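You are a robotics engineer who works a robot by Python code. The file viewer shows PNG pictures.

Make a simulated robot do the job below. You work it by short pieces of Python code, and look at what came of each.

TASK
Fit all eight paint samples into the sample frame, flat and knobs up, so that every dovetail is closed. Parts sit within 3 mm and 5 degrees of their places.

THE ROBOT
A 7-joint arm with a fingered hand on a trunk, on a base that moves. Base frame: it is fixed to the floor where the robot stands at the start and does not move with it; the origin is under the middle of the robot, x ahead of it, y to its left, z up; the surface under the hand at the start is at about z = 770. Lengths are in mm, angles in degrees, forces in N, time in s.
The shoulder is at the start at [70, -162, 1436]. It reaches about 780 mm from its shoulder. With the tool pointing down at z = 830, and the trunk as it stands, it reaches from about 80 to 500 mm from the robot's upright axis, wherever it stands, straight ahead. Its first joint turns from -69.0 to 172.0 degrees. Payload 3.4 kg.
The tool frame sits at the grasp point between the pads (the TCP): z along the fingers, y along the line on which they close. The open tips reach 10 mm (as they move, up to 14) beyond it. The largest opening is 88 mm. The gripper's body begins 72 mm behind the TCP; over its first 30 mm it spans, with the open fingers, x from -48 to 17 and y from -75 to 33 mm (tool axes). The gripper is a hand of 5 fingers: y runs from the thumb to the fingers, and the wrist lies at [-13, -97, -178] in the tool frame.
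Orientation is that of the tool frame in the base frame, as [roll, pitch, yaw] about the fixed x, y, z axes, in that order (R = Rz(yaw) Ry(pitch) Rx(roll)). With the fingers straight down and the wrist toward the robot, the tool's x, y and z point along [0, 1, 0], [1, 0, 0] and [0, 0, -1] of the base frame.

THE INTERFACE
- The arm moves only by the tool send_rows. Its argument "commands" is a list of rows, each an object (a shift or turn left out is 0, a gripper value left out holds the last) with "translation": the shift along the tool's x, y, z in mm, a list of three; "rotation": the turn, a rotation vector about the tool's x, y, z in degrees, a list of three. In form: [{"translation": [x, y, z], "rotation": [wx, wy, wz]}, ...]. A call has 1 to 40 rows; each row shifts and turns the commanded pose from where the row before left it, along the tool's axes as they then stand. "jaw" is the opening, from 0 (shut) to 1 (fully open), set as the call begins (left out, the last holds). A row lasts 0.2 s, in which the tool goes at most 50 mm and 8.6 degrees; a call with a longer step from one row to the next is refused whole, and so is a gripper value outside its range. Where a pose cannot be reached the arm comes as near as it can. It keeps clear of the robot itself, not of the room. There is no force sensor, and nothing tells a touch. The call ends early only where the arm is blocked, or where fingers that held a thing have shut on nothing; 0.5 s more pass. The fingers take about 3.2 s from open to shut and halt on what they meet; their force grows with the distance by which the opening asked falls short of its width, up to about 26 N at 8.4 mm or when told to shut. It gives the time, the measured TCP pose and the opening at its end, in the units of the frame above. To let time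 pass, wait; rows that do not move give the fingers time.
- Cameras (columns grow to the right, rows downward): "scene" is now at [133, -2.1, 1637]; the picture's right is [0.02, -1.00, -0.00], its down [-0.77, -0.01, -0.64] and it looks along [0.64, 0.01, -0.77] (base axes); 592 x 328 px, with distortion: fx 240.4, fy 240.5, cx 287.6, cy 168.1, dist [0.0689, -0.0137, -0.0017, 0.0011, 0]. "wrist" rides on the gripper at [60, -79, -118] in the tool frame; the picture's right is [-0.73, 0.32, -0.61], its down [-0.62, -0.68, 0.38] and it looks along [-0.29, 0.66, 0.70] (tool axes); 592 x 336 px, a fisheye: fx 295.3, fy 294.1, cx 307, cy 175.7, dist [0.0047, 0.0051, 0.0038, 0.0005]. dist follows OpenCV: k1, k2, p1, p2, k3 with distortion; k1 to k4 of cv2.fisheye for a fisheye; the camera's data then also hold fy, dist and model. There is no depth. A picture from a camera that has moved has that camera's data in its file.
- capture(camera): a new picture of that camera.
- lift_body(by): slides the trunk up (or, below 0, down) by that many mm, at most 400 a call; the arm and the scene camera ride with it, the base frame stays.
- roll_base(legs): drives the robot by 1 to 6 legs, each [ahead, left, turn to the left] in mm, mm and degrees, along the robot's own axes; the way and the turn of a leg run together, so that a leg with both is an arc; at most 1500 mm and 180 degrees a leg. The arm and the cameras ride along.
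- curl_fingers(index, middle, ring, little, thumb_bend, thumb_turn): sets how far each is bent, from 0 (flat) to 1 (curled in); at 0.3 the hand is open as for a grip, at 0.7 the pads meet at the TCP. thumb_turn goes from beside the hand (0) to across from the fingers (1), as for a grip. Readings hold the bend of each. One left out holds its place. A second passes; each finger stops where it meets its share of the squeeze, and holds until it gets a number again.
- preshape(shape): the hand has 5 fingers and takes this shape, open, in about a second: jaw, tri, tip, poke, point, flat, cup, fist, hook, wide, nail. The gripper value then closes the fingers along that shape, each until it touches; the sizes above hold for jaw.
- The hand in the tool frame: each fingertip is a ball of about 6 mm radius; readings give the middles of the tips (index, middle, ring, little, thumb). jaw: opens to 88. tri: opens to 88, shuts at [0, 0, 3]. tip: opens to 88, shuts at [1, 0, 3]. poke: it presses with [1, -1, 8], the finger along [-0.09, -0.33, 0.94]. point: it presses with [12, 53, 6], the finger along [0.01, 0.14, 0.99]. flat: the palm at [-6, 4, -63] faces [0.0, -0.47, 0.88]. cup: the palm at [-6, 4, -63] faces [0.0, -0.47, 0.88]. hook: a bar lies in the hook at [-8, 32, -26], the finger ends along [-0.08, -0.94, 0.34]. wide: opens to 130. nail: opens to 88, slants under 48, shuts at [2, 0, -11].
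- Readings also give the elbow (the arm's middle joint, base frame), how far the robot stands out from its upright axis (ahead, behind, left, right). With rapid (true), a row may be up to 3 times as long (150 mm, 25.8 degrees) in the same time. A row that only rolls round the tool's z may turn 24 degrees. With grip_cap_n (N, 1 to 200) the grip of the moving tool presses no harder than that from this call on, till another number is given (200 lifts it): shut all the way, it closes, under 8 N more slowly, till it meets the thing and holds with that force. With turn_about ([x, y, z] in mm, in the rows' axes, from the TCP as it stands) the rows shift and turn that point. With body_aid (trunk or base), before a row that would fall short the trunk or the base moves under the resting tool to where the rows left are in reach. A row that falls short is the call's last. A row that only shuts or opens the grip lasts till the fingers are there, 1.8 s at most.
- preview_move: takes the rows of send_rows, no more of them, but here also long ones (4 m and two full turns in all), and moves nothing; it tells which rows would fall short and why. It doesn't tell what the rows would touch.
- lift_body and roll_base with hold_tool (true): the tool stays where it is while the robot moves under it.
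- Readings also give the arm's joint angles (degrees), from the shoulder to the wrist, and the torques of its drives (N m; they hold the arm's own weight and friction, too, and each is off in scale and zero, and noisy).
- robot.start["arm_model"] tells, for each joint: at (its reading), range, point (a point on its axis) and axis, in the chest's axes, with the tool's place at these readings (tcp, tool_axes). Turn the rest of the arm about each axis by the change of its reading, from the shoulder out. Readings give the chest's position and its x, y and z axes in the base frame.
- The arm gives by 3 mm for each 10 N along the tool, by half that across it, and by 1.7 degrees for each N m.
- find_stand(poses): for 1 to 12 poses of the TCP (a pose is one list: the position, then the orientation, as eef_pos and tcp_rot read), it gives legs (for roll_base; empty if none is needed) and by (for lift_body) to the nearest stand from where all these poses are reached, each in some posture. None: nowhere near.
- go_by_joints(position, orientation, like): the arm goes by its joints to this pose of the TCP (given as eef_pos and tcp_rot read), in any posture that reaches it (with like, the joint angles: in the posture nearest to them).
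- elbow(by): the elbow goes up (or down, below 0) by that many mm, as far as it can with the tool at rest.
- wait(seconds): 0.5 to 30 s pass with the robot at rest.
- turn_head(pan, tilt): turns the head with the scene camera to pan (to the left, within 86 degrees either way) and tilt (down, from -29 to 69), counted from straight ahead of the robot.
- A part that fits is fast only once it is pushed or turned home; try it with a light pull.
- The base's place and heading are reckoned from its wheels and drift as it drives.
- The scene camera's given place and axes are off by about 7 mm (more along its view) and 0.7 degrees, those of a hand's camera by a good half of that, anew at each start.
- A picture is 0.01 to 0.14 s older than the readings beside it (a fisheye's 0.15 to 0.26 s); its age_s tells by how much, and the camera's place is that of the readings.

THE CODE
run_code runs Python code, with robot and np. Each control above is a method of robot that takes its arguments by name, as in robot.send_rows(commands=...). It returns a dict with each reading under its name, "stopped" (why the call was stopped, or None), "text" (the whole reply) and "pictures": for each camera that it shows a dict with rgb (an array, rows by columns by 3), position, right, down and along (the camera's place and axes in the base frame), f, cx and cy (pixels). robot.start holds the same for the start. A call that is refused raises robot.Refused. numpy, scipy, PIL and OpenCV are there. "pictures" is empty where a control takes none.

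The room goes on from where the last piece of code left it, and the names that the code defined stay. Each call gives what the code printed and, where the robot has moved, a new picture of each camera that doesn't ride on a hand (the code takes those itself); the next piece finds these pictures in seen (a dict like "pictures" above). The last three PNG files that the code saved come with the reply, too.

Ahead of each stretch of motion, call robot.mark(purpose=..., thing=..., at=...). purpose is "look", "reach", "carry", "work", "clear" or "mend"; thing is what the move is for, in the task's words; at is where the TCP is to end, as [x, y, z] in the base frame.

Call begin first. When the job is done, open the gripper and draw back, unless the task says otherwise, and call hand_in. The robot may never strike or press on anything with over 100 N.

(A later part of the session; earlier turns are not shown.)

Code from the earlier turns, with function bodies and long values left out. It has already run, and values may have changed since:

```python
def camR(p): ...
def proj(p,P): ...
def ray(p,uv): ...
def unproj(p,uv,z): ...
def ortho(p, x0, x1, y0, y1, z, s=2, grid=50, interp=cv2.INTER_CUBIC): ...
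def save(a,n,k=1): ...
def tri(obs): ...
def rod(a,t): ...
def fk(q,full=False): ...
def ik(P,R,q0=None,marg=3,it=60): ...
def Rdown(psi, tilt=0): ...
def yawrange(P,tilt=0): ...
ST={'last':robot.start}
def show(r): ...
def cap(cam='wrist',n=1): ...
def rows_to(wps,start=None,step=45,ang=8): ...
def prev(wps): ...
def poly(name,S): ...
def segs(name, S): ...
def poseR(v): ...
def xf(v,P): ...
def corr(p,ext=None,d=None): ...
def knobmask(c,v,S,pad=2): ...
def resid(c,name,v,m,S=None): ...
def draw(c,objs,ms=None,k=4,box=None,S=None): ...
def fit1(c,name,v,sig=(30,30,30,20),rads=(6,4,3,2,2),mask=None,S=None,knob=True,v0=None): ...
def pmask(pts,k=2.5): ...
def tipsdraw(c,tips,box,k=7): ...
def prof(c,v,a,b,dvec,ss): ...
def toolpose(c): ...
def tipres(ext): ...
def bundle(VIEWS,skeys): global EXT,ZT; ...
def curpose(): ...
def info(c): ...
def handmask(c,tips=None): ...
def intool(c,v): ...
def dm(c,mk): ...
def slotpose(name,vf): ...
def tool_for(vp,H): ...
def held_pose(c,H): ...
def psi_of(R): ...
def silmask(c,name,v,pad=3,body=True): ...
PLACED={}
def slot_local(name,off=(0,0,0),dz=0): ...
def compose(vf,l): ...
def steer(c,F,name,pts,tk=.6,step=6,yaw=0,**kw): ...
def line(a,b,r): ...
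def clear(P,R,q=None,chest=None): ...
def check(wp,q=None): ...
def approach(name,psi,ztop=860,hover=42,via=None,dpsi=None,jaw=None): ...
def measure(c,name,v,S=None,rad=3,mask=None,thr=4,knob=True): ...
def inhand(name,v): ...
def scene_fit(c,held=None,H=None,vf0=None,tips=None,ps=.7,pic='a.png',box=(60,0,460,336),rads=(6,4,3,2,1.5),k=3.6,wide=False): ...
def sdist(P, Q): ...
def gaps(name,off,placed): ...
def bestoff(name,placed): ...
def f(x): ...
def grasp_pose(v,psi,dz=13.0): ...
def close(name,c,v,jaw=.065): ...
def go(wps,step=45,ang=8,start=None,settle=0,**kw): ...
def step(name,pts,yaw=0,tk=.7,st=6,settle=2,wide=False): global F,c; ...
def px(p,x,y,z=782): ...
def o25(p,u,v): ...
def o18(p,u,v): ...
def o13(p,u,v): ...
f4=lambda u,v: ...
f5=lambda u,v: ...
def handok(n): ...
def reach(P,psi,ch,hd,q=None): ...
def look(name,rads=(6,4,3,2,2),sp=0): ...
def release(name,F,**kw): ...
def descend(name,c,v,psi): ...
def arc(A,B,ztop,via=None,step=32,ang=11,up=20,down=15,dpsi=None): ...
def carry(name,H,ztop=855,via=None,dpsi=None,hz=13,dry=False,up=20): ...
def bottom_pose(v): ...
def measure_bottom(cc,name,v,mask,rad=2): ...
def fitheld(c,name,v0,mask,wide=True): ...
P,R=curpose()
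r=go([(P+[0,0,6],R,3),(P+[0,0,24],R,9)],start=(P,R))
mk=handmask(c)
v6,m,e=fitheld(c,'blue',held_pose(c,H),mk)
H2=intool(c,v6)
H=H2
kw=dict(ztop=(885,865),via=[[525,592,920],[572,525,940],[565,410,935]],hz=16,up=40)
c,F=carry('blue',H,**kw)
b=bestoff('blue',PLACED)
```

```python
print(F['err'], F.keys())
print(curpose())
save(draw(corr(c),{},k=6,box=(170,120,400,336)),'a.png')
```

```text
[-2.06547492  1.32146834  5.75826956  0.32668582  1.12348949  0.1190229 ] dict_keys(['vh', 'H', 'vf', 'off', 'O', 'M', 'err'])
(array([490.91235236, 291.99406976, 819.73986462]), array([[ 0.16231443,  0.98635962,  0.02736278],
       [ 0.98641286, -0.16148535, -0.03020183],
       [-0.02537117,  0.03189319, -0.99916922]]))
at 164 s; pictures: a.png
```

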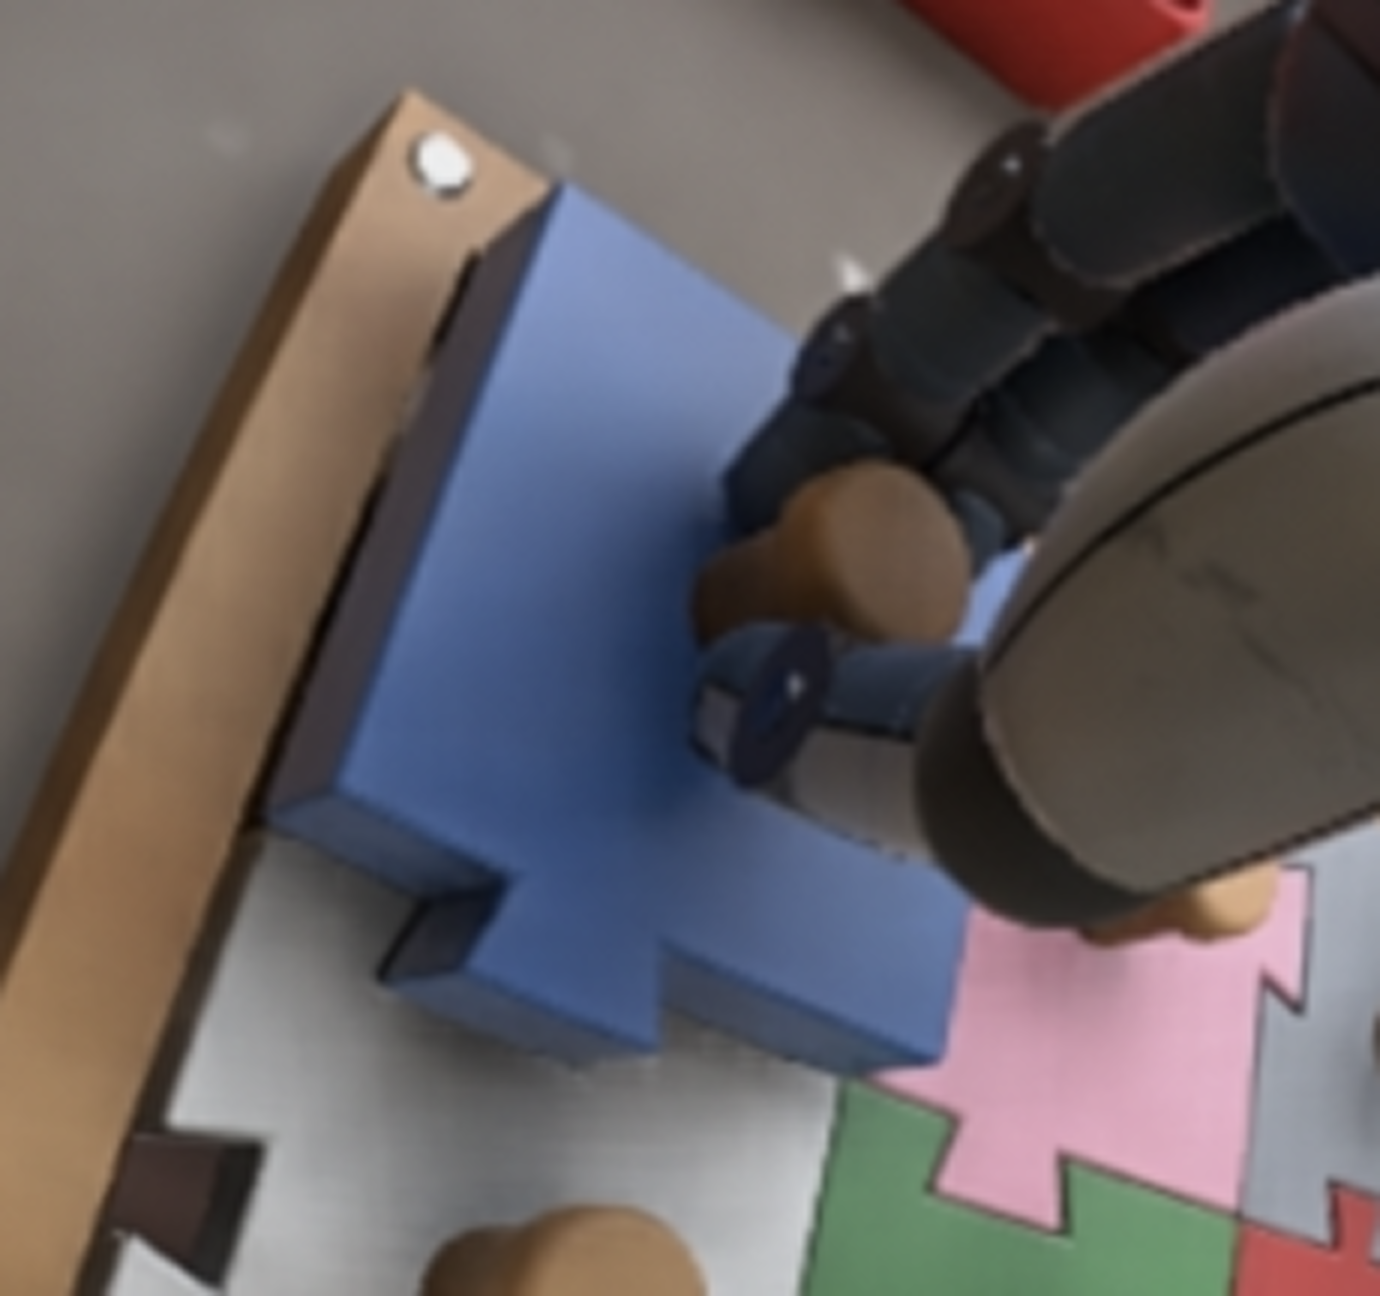

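```python
robot.mark(purpose='carry',thing='blue paint sample',at=[492.,291.,802.])
step('blue',[(.1,.1,3.8)],F['err'][3],tk=0,st=5)
print(F['err'])
save(draw(corr(c),{},k=6,box=(170,120,400,336)),'a.png')
```

```text
{'stopped': None, 't': 164.8, 'eef_pos': [492.1, 291.6, 818.9], 'tcp_rot': [178.1, 1.4, 80.8], 'finger_gap': 11.6, 'joint angles': [-24.7, 17.3, -4.8, 109.5, -4.1, -47.3, 26.6], 'robot x, y, heading': [167.6, 515.4, -0.1], 'chest position': [166.9, 512.6, 1335.1]}
bottom pts 91 -0.25
held [496.15 290.67 805.9    0.21   0.81   0.23] n 235 e 0.2 intool [ 0.07  4.52 12.  ] turn in hand [-0.1  0.  -0.2]
frame [461.98 191.92 787.26  -0.4    0.07   0.05   2.7 ] {'frame': (83, 0.09), 'yellow': (0, None), 'red': (18, 0.37), 'teal': (0, None), 'pink': (57, 0.14), 'grey': (40, 0.23), 'green': (57, 0.08), 'white': (42, 0.06)}
placed {'yellow': [0.33, -0.35, -0.96], 'red': [1.03, -0.6, -0.68], 'teal': [1.27, -0.48, 0.09], 'pink': [1.01, 0.39, 0.78], 'grey': [1.38, 1.35, 0.5], 'green': [0.76, -0.01, 0.38], 'white': [0.08, -1.06, 0.51]}
bottom rel slot (z over rim), yaw, tilt [ 0.32 -0.1   3.94  0.61  0.74  0.19]
play now 0.16
[ 0.3198021  -0.10174649  3.93799117  0.61074005  0.73929208  0.1850176 ]
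at 165 s; pictures: scene, a.png
```

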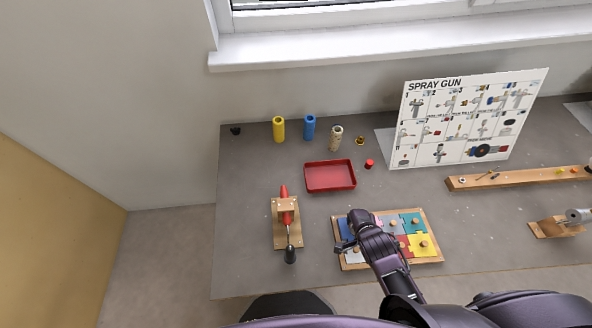

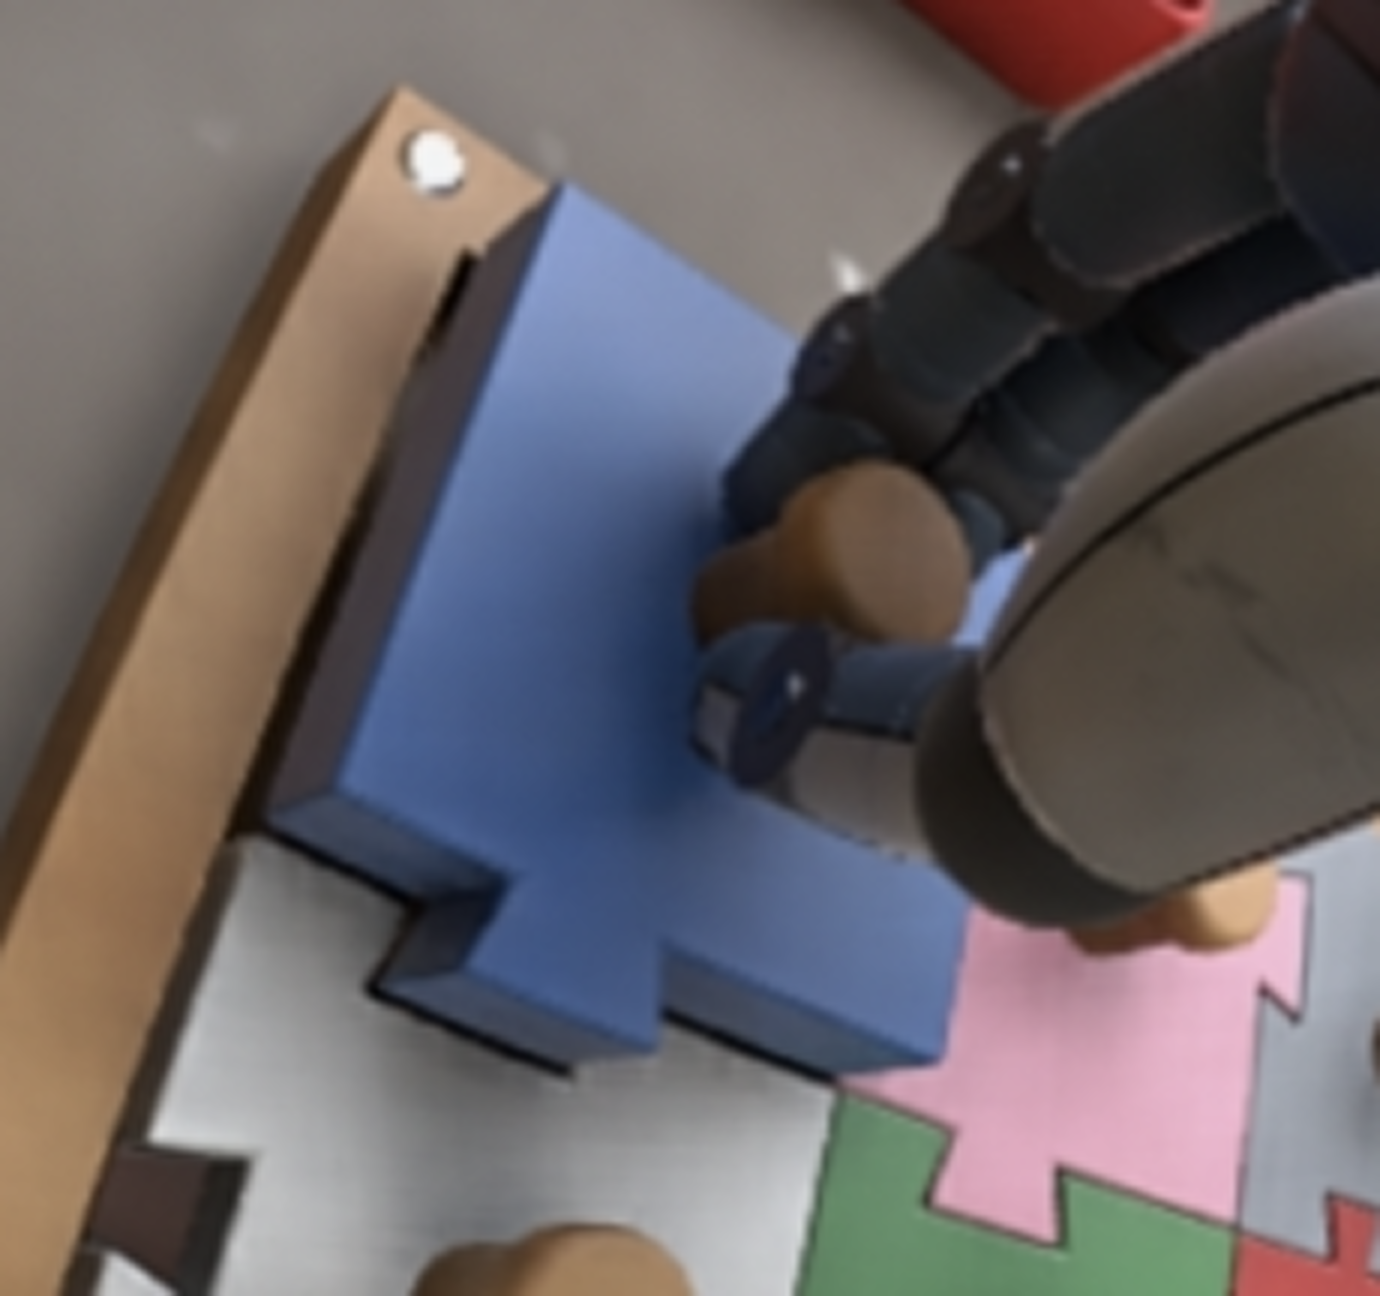

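```python
step('blue',[(.2,0,1.5),(.2,0,-1.8)],F['err'][3],tk=0,st=2.2)
print(F['err'])
save(draw(corr(c),{},k=6,box=(170,120,400,336)),'a.png')
```

```text
{'stopped': None, 't': 166.1, 'eef_pos': [494.2, 291.1, 812.6], 'tcp_rot': [178.1, 1.4, 80.8], 'finger_gap': 11.6, 'joint angles': [-24.5, 17.0, -4.8, 108.0, -4.4, -46.1, 26.6], 'robot x, y, heading': [167.6, 515.4, -0.1], 'chest position': [166.8, 512.6, 1335.1]}
held [496.82 289.25 798.69   0.18  -0.16  -0.91] n 144 e 0.11 intool [-0.28  5.12 12.68] turn in hand [-1.3 -0.8  0. ]
frame [462.34 191.37 787.09  -0.44  -0.05   0.16   2.71] {'frame': (80, 0.09), 'yellow': (0, None), 'red': (20, 0.13), 'teal': (0, None), 'pink': (60, 0.16), 'grey': (44, 0.11), 'green': (60, 0.1), 'white': (46, 0.07)}
placed {'yellow': [0.33, -0.35, -0.96], 'red': [1.38, -0.54, -0.97], 'teal': [1.27, -0.48, 0.09], 'pink': [0.66, 0.37, 0.74], 'grey': [1.04, 1.48, 0.63], 'green': [1.76, -0.1, 0.49], 'white': [-0.21, -1.09, 0.6]}
bottom rel slot (z over rim), yaw, tilt [ 0.87 -1.2  -2.81  0.62 -0.11 -1.07]
play now -0.56
[ 0.86579185 -1.19558501 -2.80949301  0.62443649 -0.11153946 -1.07183006]
at 166 s; pictures: scene, a.png
```

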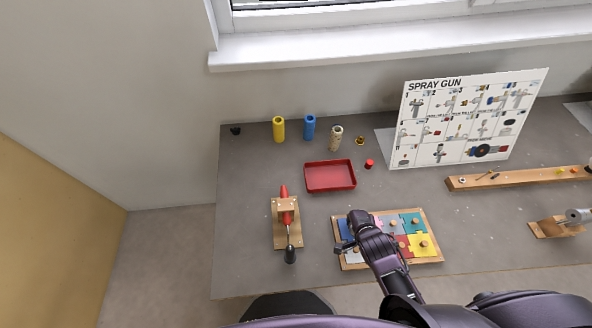

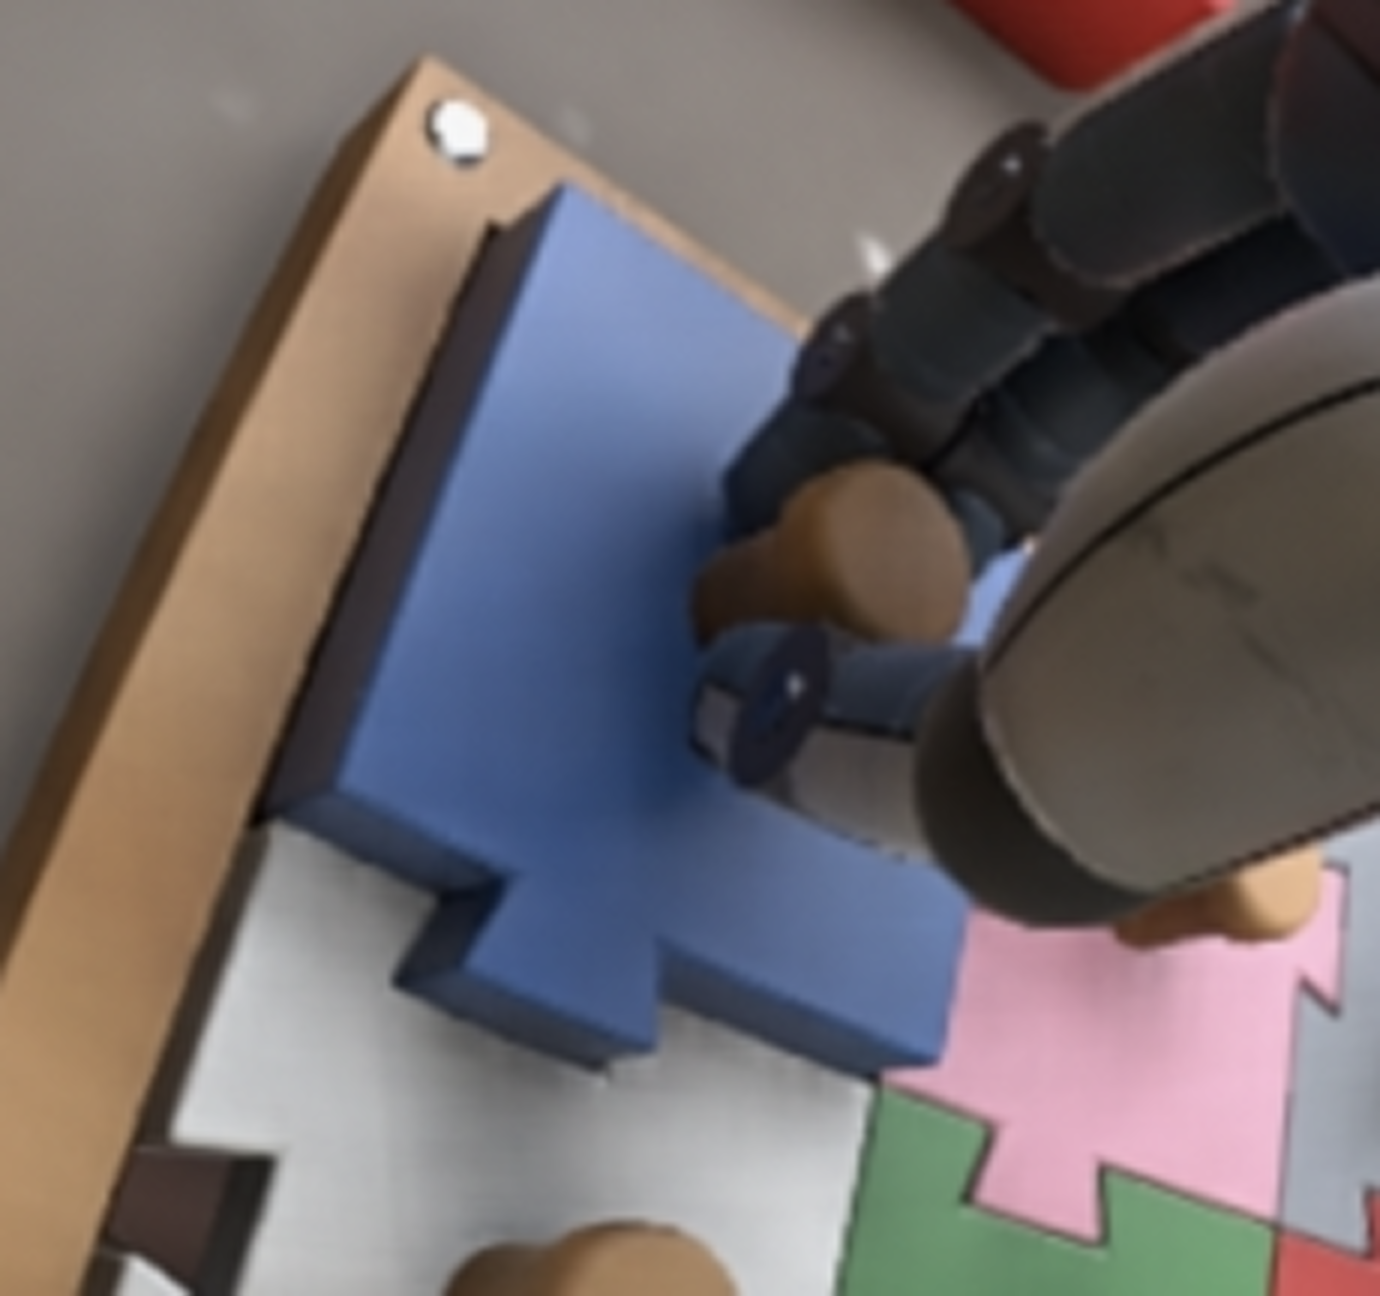

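```python
step('blue',[(.45,-.6,-12.6)],F['err'][3],tk=0,st=3)
print(F['err'])
save(draw(corr(c),{},k=6,box=(170,120,400,336)),'a.png')
```

```text
{'stopped': None, 't': 167.4, 'eef_pos': [492.7, 291.6, 802.6], 'tcp_rot': [178.1, 1.4, 80.8], 'finger_gap': 11.6, 'joint angles': [-23.9, 16.4, -5.1, 105.5, -5.0, -44.2, 26.7], 'robot x, y, heading': [167.6, 515.4, -0.1], 'chest position': [166.7, 512.6, 1335.1]}
held [498.3  289.59 788.3    0.11  -0.41  -0.59] n 144 e 0.12 intool [-0.24  4.97 12.6 ] turn in hand [ 0.3 -0.3  0.1]
frame [463.15 191.14 786.63  -0.4    0.09   0.19   2.72] {'frame': (92, 0.08), 'yellow': (0, None), 'red': (12, 0.21), 'teal': (0, None), 'pink': (60, 0.11), 'grey': (32, 0.15), 'green': (60, 0.09), 'white': (44, 0.06)}
placed {'yellow': [0.33, -0.35, -0.96], 'red': [0.84, -0.82, -0.38], 'teal': [1.27, -0.48, 0.09], 'pink': [1.0, -0.04, 0.61], 'grey': [1.42, 1.11, 0.81], 'green': [0.76, -0.99, 0.33], 'white': [0.35, -0.65, 0.92]}
bottom rel slot (z over rim), yaw, tilt [  1.55  -0.73 -12.96   0.51  -0.5   -0.78]
play now -1.0
[  1.54668723  -0.7312874  -12.96202593   0.50845173  -0.49968902  -0.77726976]
at 167 s; pictures: scene, a.png
```

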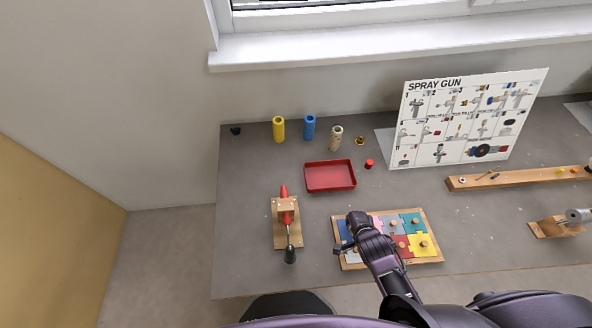

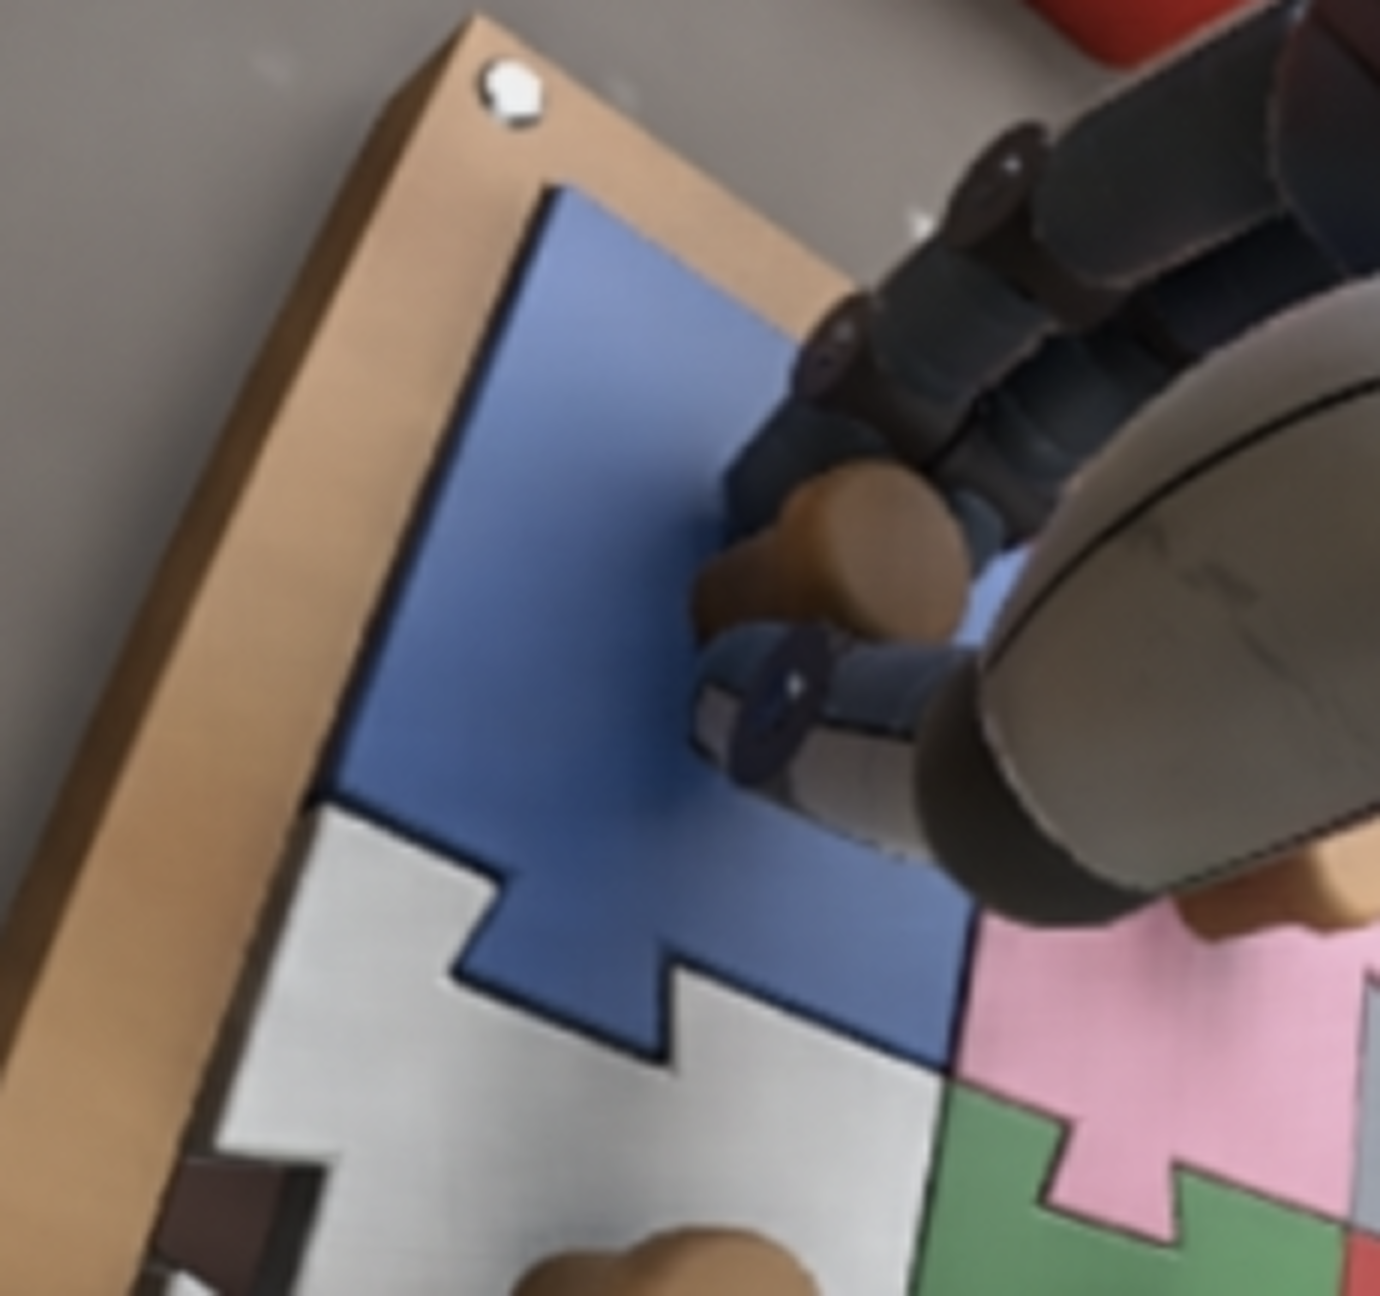

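```python
c,F2=release('blue',F)
save(draw(corr(c),{},k=6,box=(170,120,400,336)),'a.png')
P,R=curpose()
print(P)
wps=[(P+[0,0,28],R,14),(np.array([455.,255.,945.]),Rdown(-9),35)]
```

```text
{'stopped': None, 't': 169.0, 'eef_pos': [493.4, 291.8, 803.9], 'tcp_rot': [178.2, 1.3, 80.8], 'finger_gap': 38.3, 'joint angles': [-23.8, 16.5, -5.1, 105.6, -4.8, -44.4, 26.6], 'robot x, y, heading': [167.6, 515.4, -0.1], 'chest position': [166.6, 512.8, 1335.1]}
[[7.0, 23.2, 2.2], [-6.9, 22.6, 3.2], [-21.3, -6.1, -46.6], [-30.9, -7.6, -53.6], [-0.1, -27.6, 1.9]]
frame [463.16 191.07 786.98  -0.56  -0.13   0.39   2.65] {'frame': (122, 0.11), 'yellow': (0, None), 'red': (14, 0.35), 'teal': (0, None), 'pink': (62, 0.16), 'grey': (33, 0.18), 'green': (60, 0.11), 'white': (93, 0.1), 'blue': (116, 0.13)}
placed {'yellow': [0.33, -0.35, -0.96], 'red': [0.43, -0.74, -0.04], 'teal': [1.27, -0.48, 0.09], 'pink': [0.32, -0.24, 0.68], 'grey': [0.79, 0.82, 0.41], 'green': [1.41, -1.21, 0.53], 'white': [-0.59, -0.63, 0.45], 'blue': [-0.59, 0.11, 0.37]}
[493.26061883 291.11178254 801.63690199]
at 169 s; pictures: scene, a.png
```

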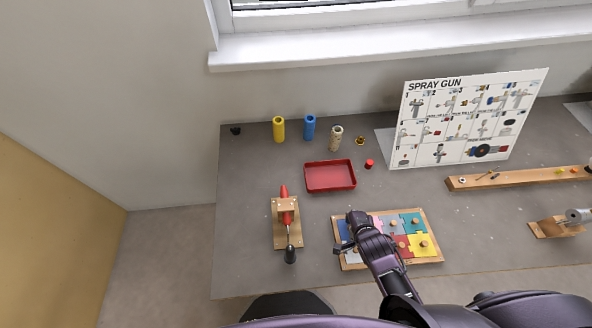

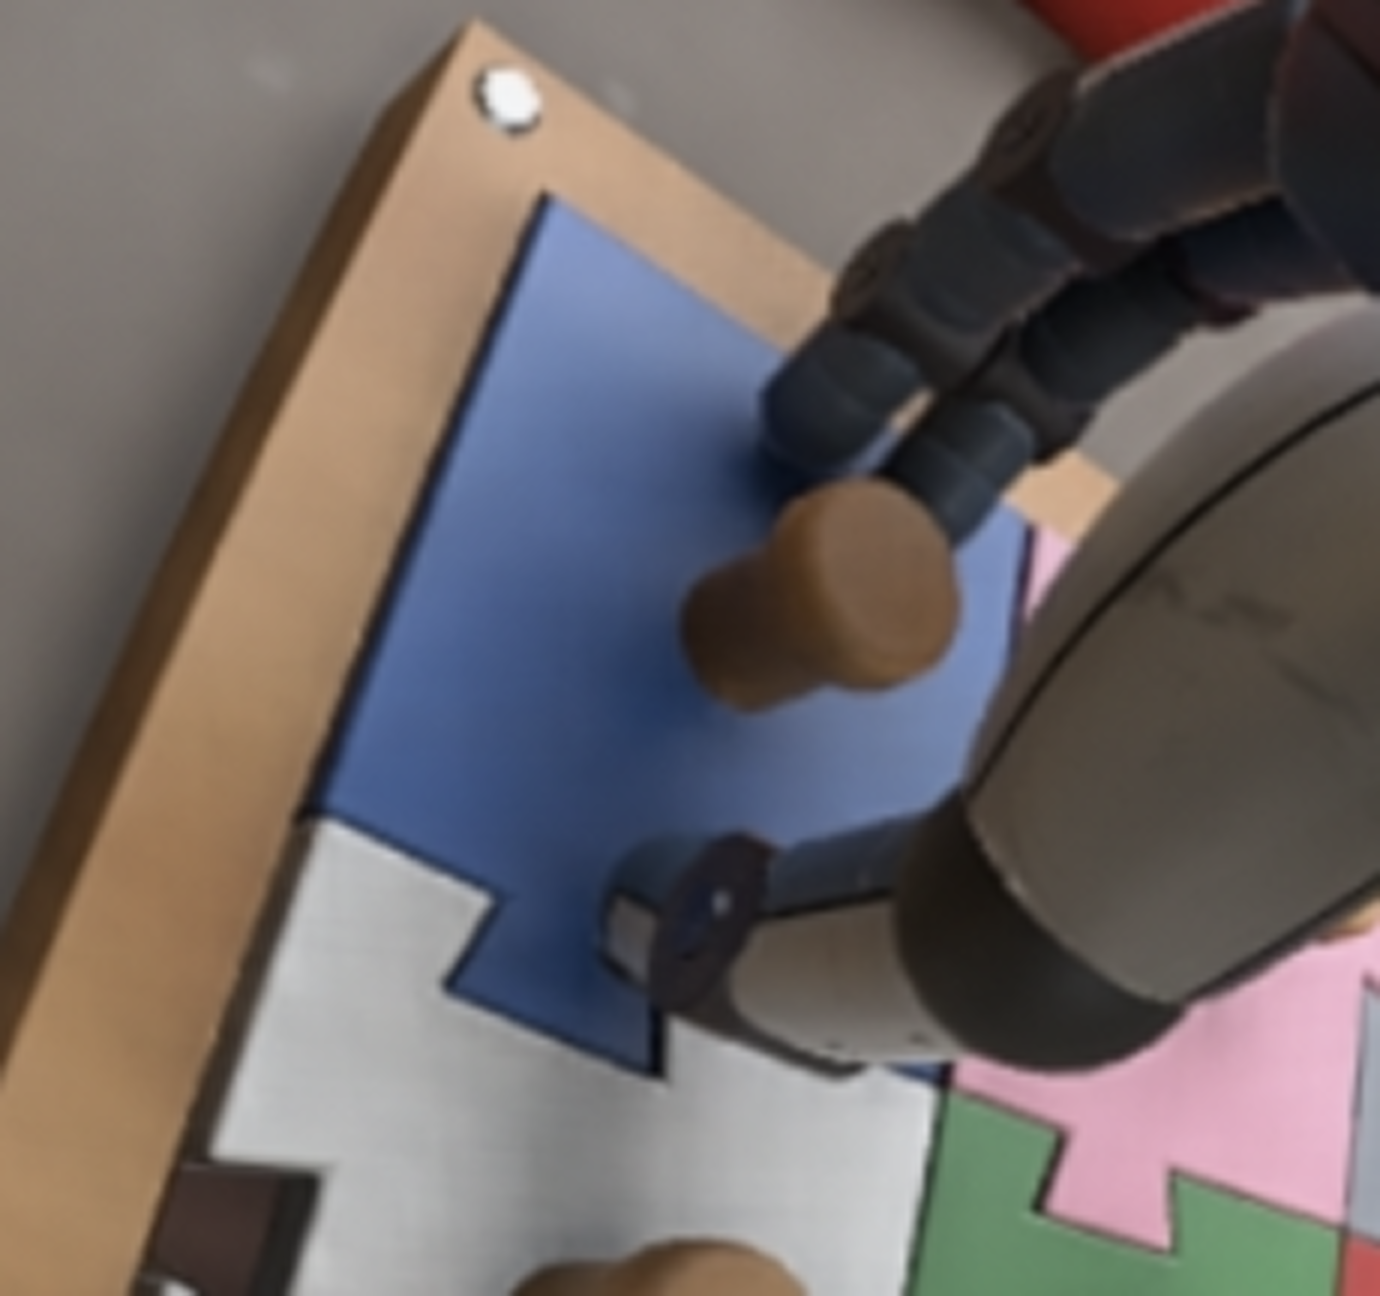

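```python
P,R=curpose()
wps=[(P+[0,0,42],R,16),(np.array([480.,255.,895.]),Rdown(-7),35),(np.array([425.,115.,955.]),Rdown(0),42)]
pv=prev(wps)
print({k:v for k,v in pv.items() if k not in('text','pictures')})
```

```text
every row is in reach
fingertips at the last pose, as now bent (base frame): [[448.0, 122.0, 953.0], [448.0, 108.0, 953.0], [419.0, 94.0, 1003.0], [418.0, 84.0, 1010.0], [397.0, 115.0, 954.0]]
{'stopped': None, 'every row is in reach': '', 'fingertips at the last pose, as now bent (base frame)': [[448.0, 122.0, 953.0], [448.0, 108.0, 953.0], [419.0, 94.0, 1003.0], [418.0, 84.0, 1010.0], [397.0, 115.0, 954.0]]}
at 169 s; pictures: scene
```

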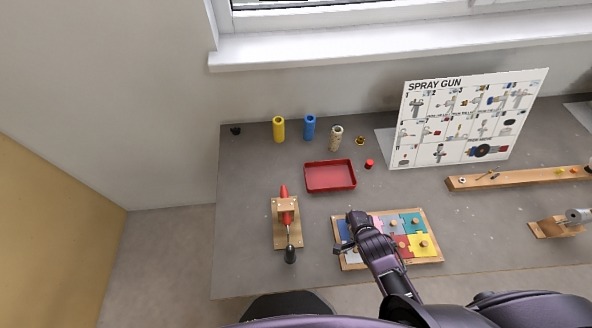

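```python
robot.mark(purpose='clear',thing='sample frame with all eight paint samples',at=[425.,115.,955.])
r=go(wps,settle=1,jaw=0.8)
c=cap('wrist',4)
save(draw(corr(c),{},k=3,box=(0,0,592,336)),'a.png')
F3=scene_fit(c,vf0=F2['vf'])
s=cap('scene',4)
save(draw(s,{},k=6,box=(250,140,480,300)),'b.png')
```

```text
{'stopped': None, 't': 171.5, 'eef_pos': [427.1, 115.3, 955.9], 'tcp_rot': [179.4, -0.3, 89.9], 'finger_gap': 70.6, 'joint angles': [-60.8, 49.1, 34.4, 121.1, 52.1, -36.8, 6.6], 'robot x, y, heading': [167.6, 515.4, -0.1], 'chest position': [166.1, 512.2, 1334.4]}
frame [464.7  191.17 787.34  -0.48  -0.04   0.02   2.59] {'frame': (235, 0.09), 'yellow': (124, 0.1), 'red': (132, 0.27), 'teal': (106, 0.21), 'pink': (118, 0.22), 'grey': (116, 0.22), 'green': (137, 0.3), 'white': (124, 0.06), 'blue': (106, 0.26)}
placed {'yellow': [0.26, 0.08, -0.62], 'red': [0.95, -0.46, 0.22], 'teal': [1.45, -0.36, 0.04], 'pink': [0.6, 0.25, 0.89], 'grey': [1.22, 0.82, 0.53], 'green': [1.07, 0.45, 0.54], 'white': [-0.03, -0.29, 0.43], 'blue': [-0.97, 0.8, 0.09]}
at 171 s; pictures: scene, a.png, b.png
```

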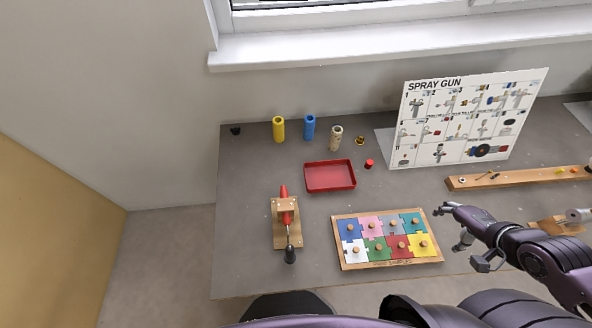

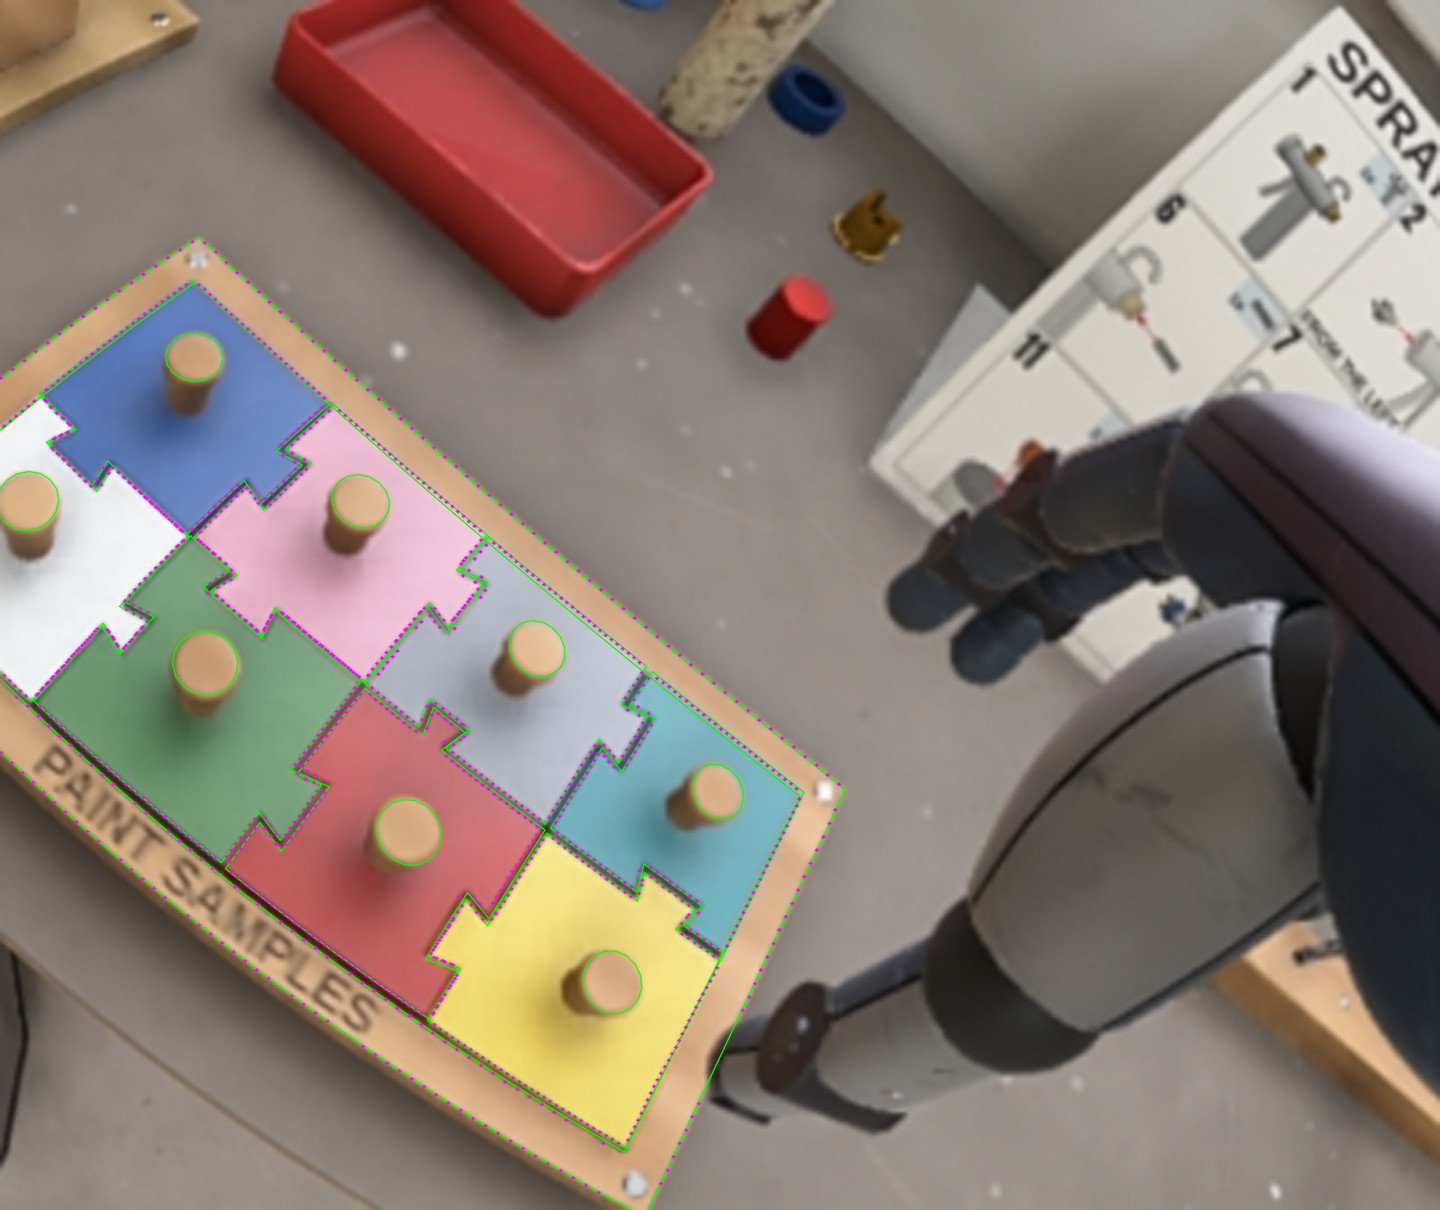

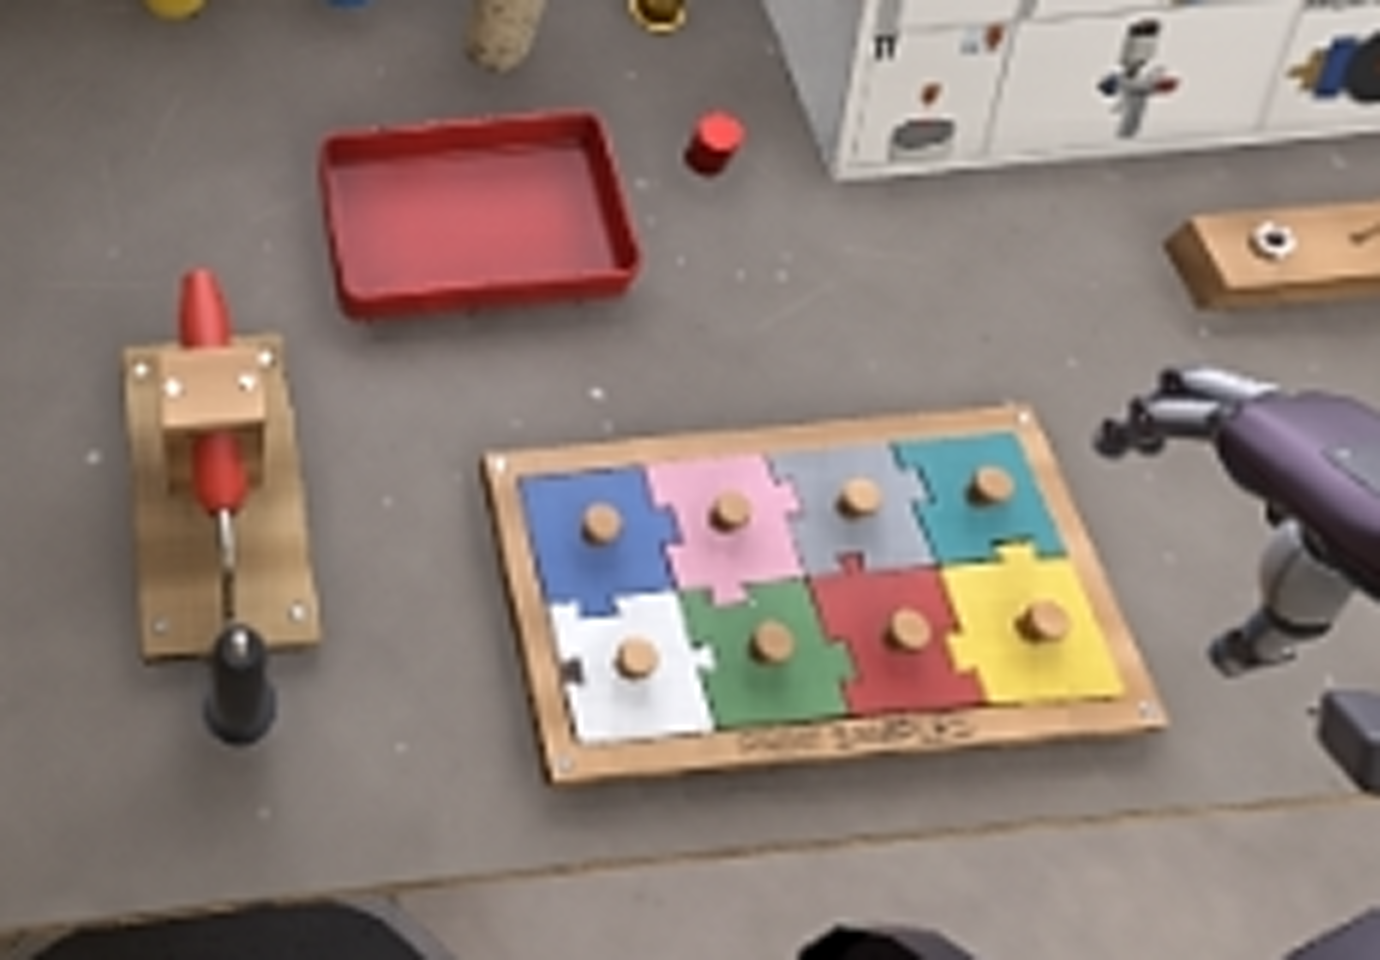

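```python
from PIL import Image
s0=robot.start['pictures']['scene']
Image.fromarray(s0['rgb']).resize((592*3,328*3),Image.LANCZOS).save('a.png')
Image.fromarray(s0['rgb']).crop((150,170,330,310)).resize((180*8,140*8),Image.LANCZOS).save('b.png')
Image.fromarray(np.clip(s['rgb'],0,255).astype(np.uint8)).resize((592*3,328*3),Image.LANCZOS).save('c.png')
```

```text
at 171 s; pictures: a.png, b.png, c.png
```

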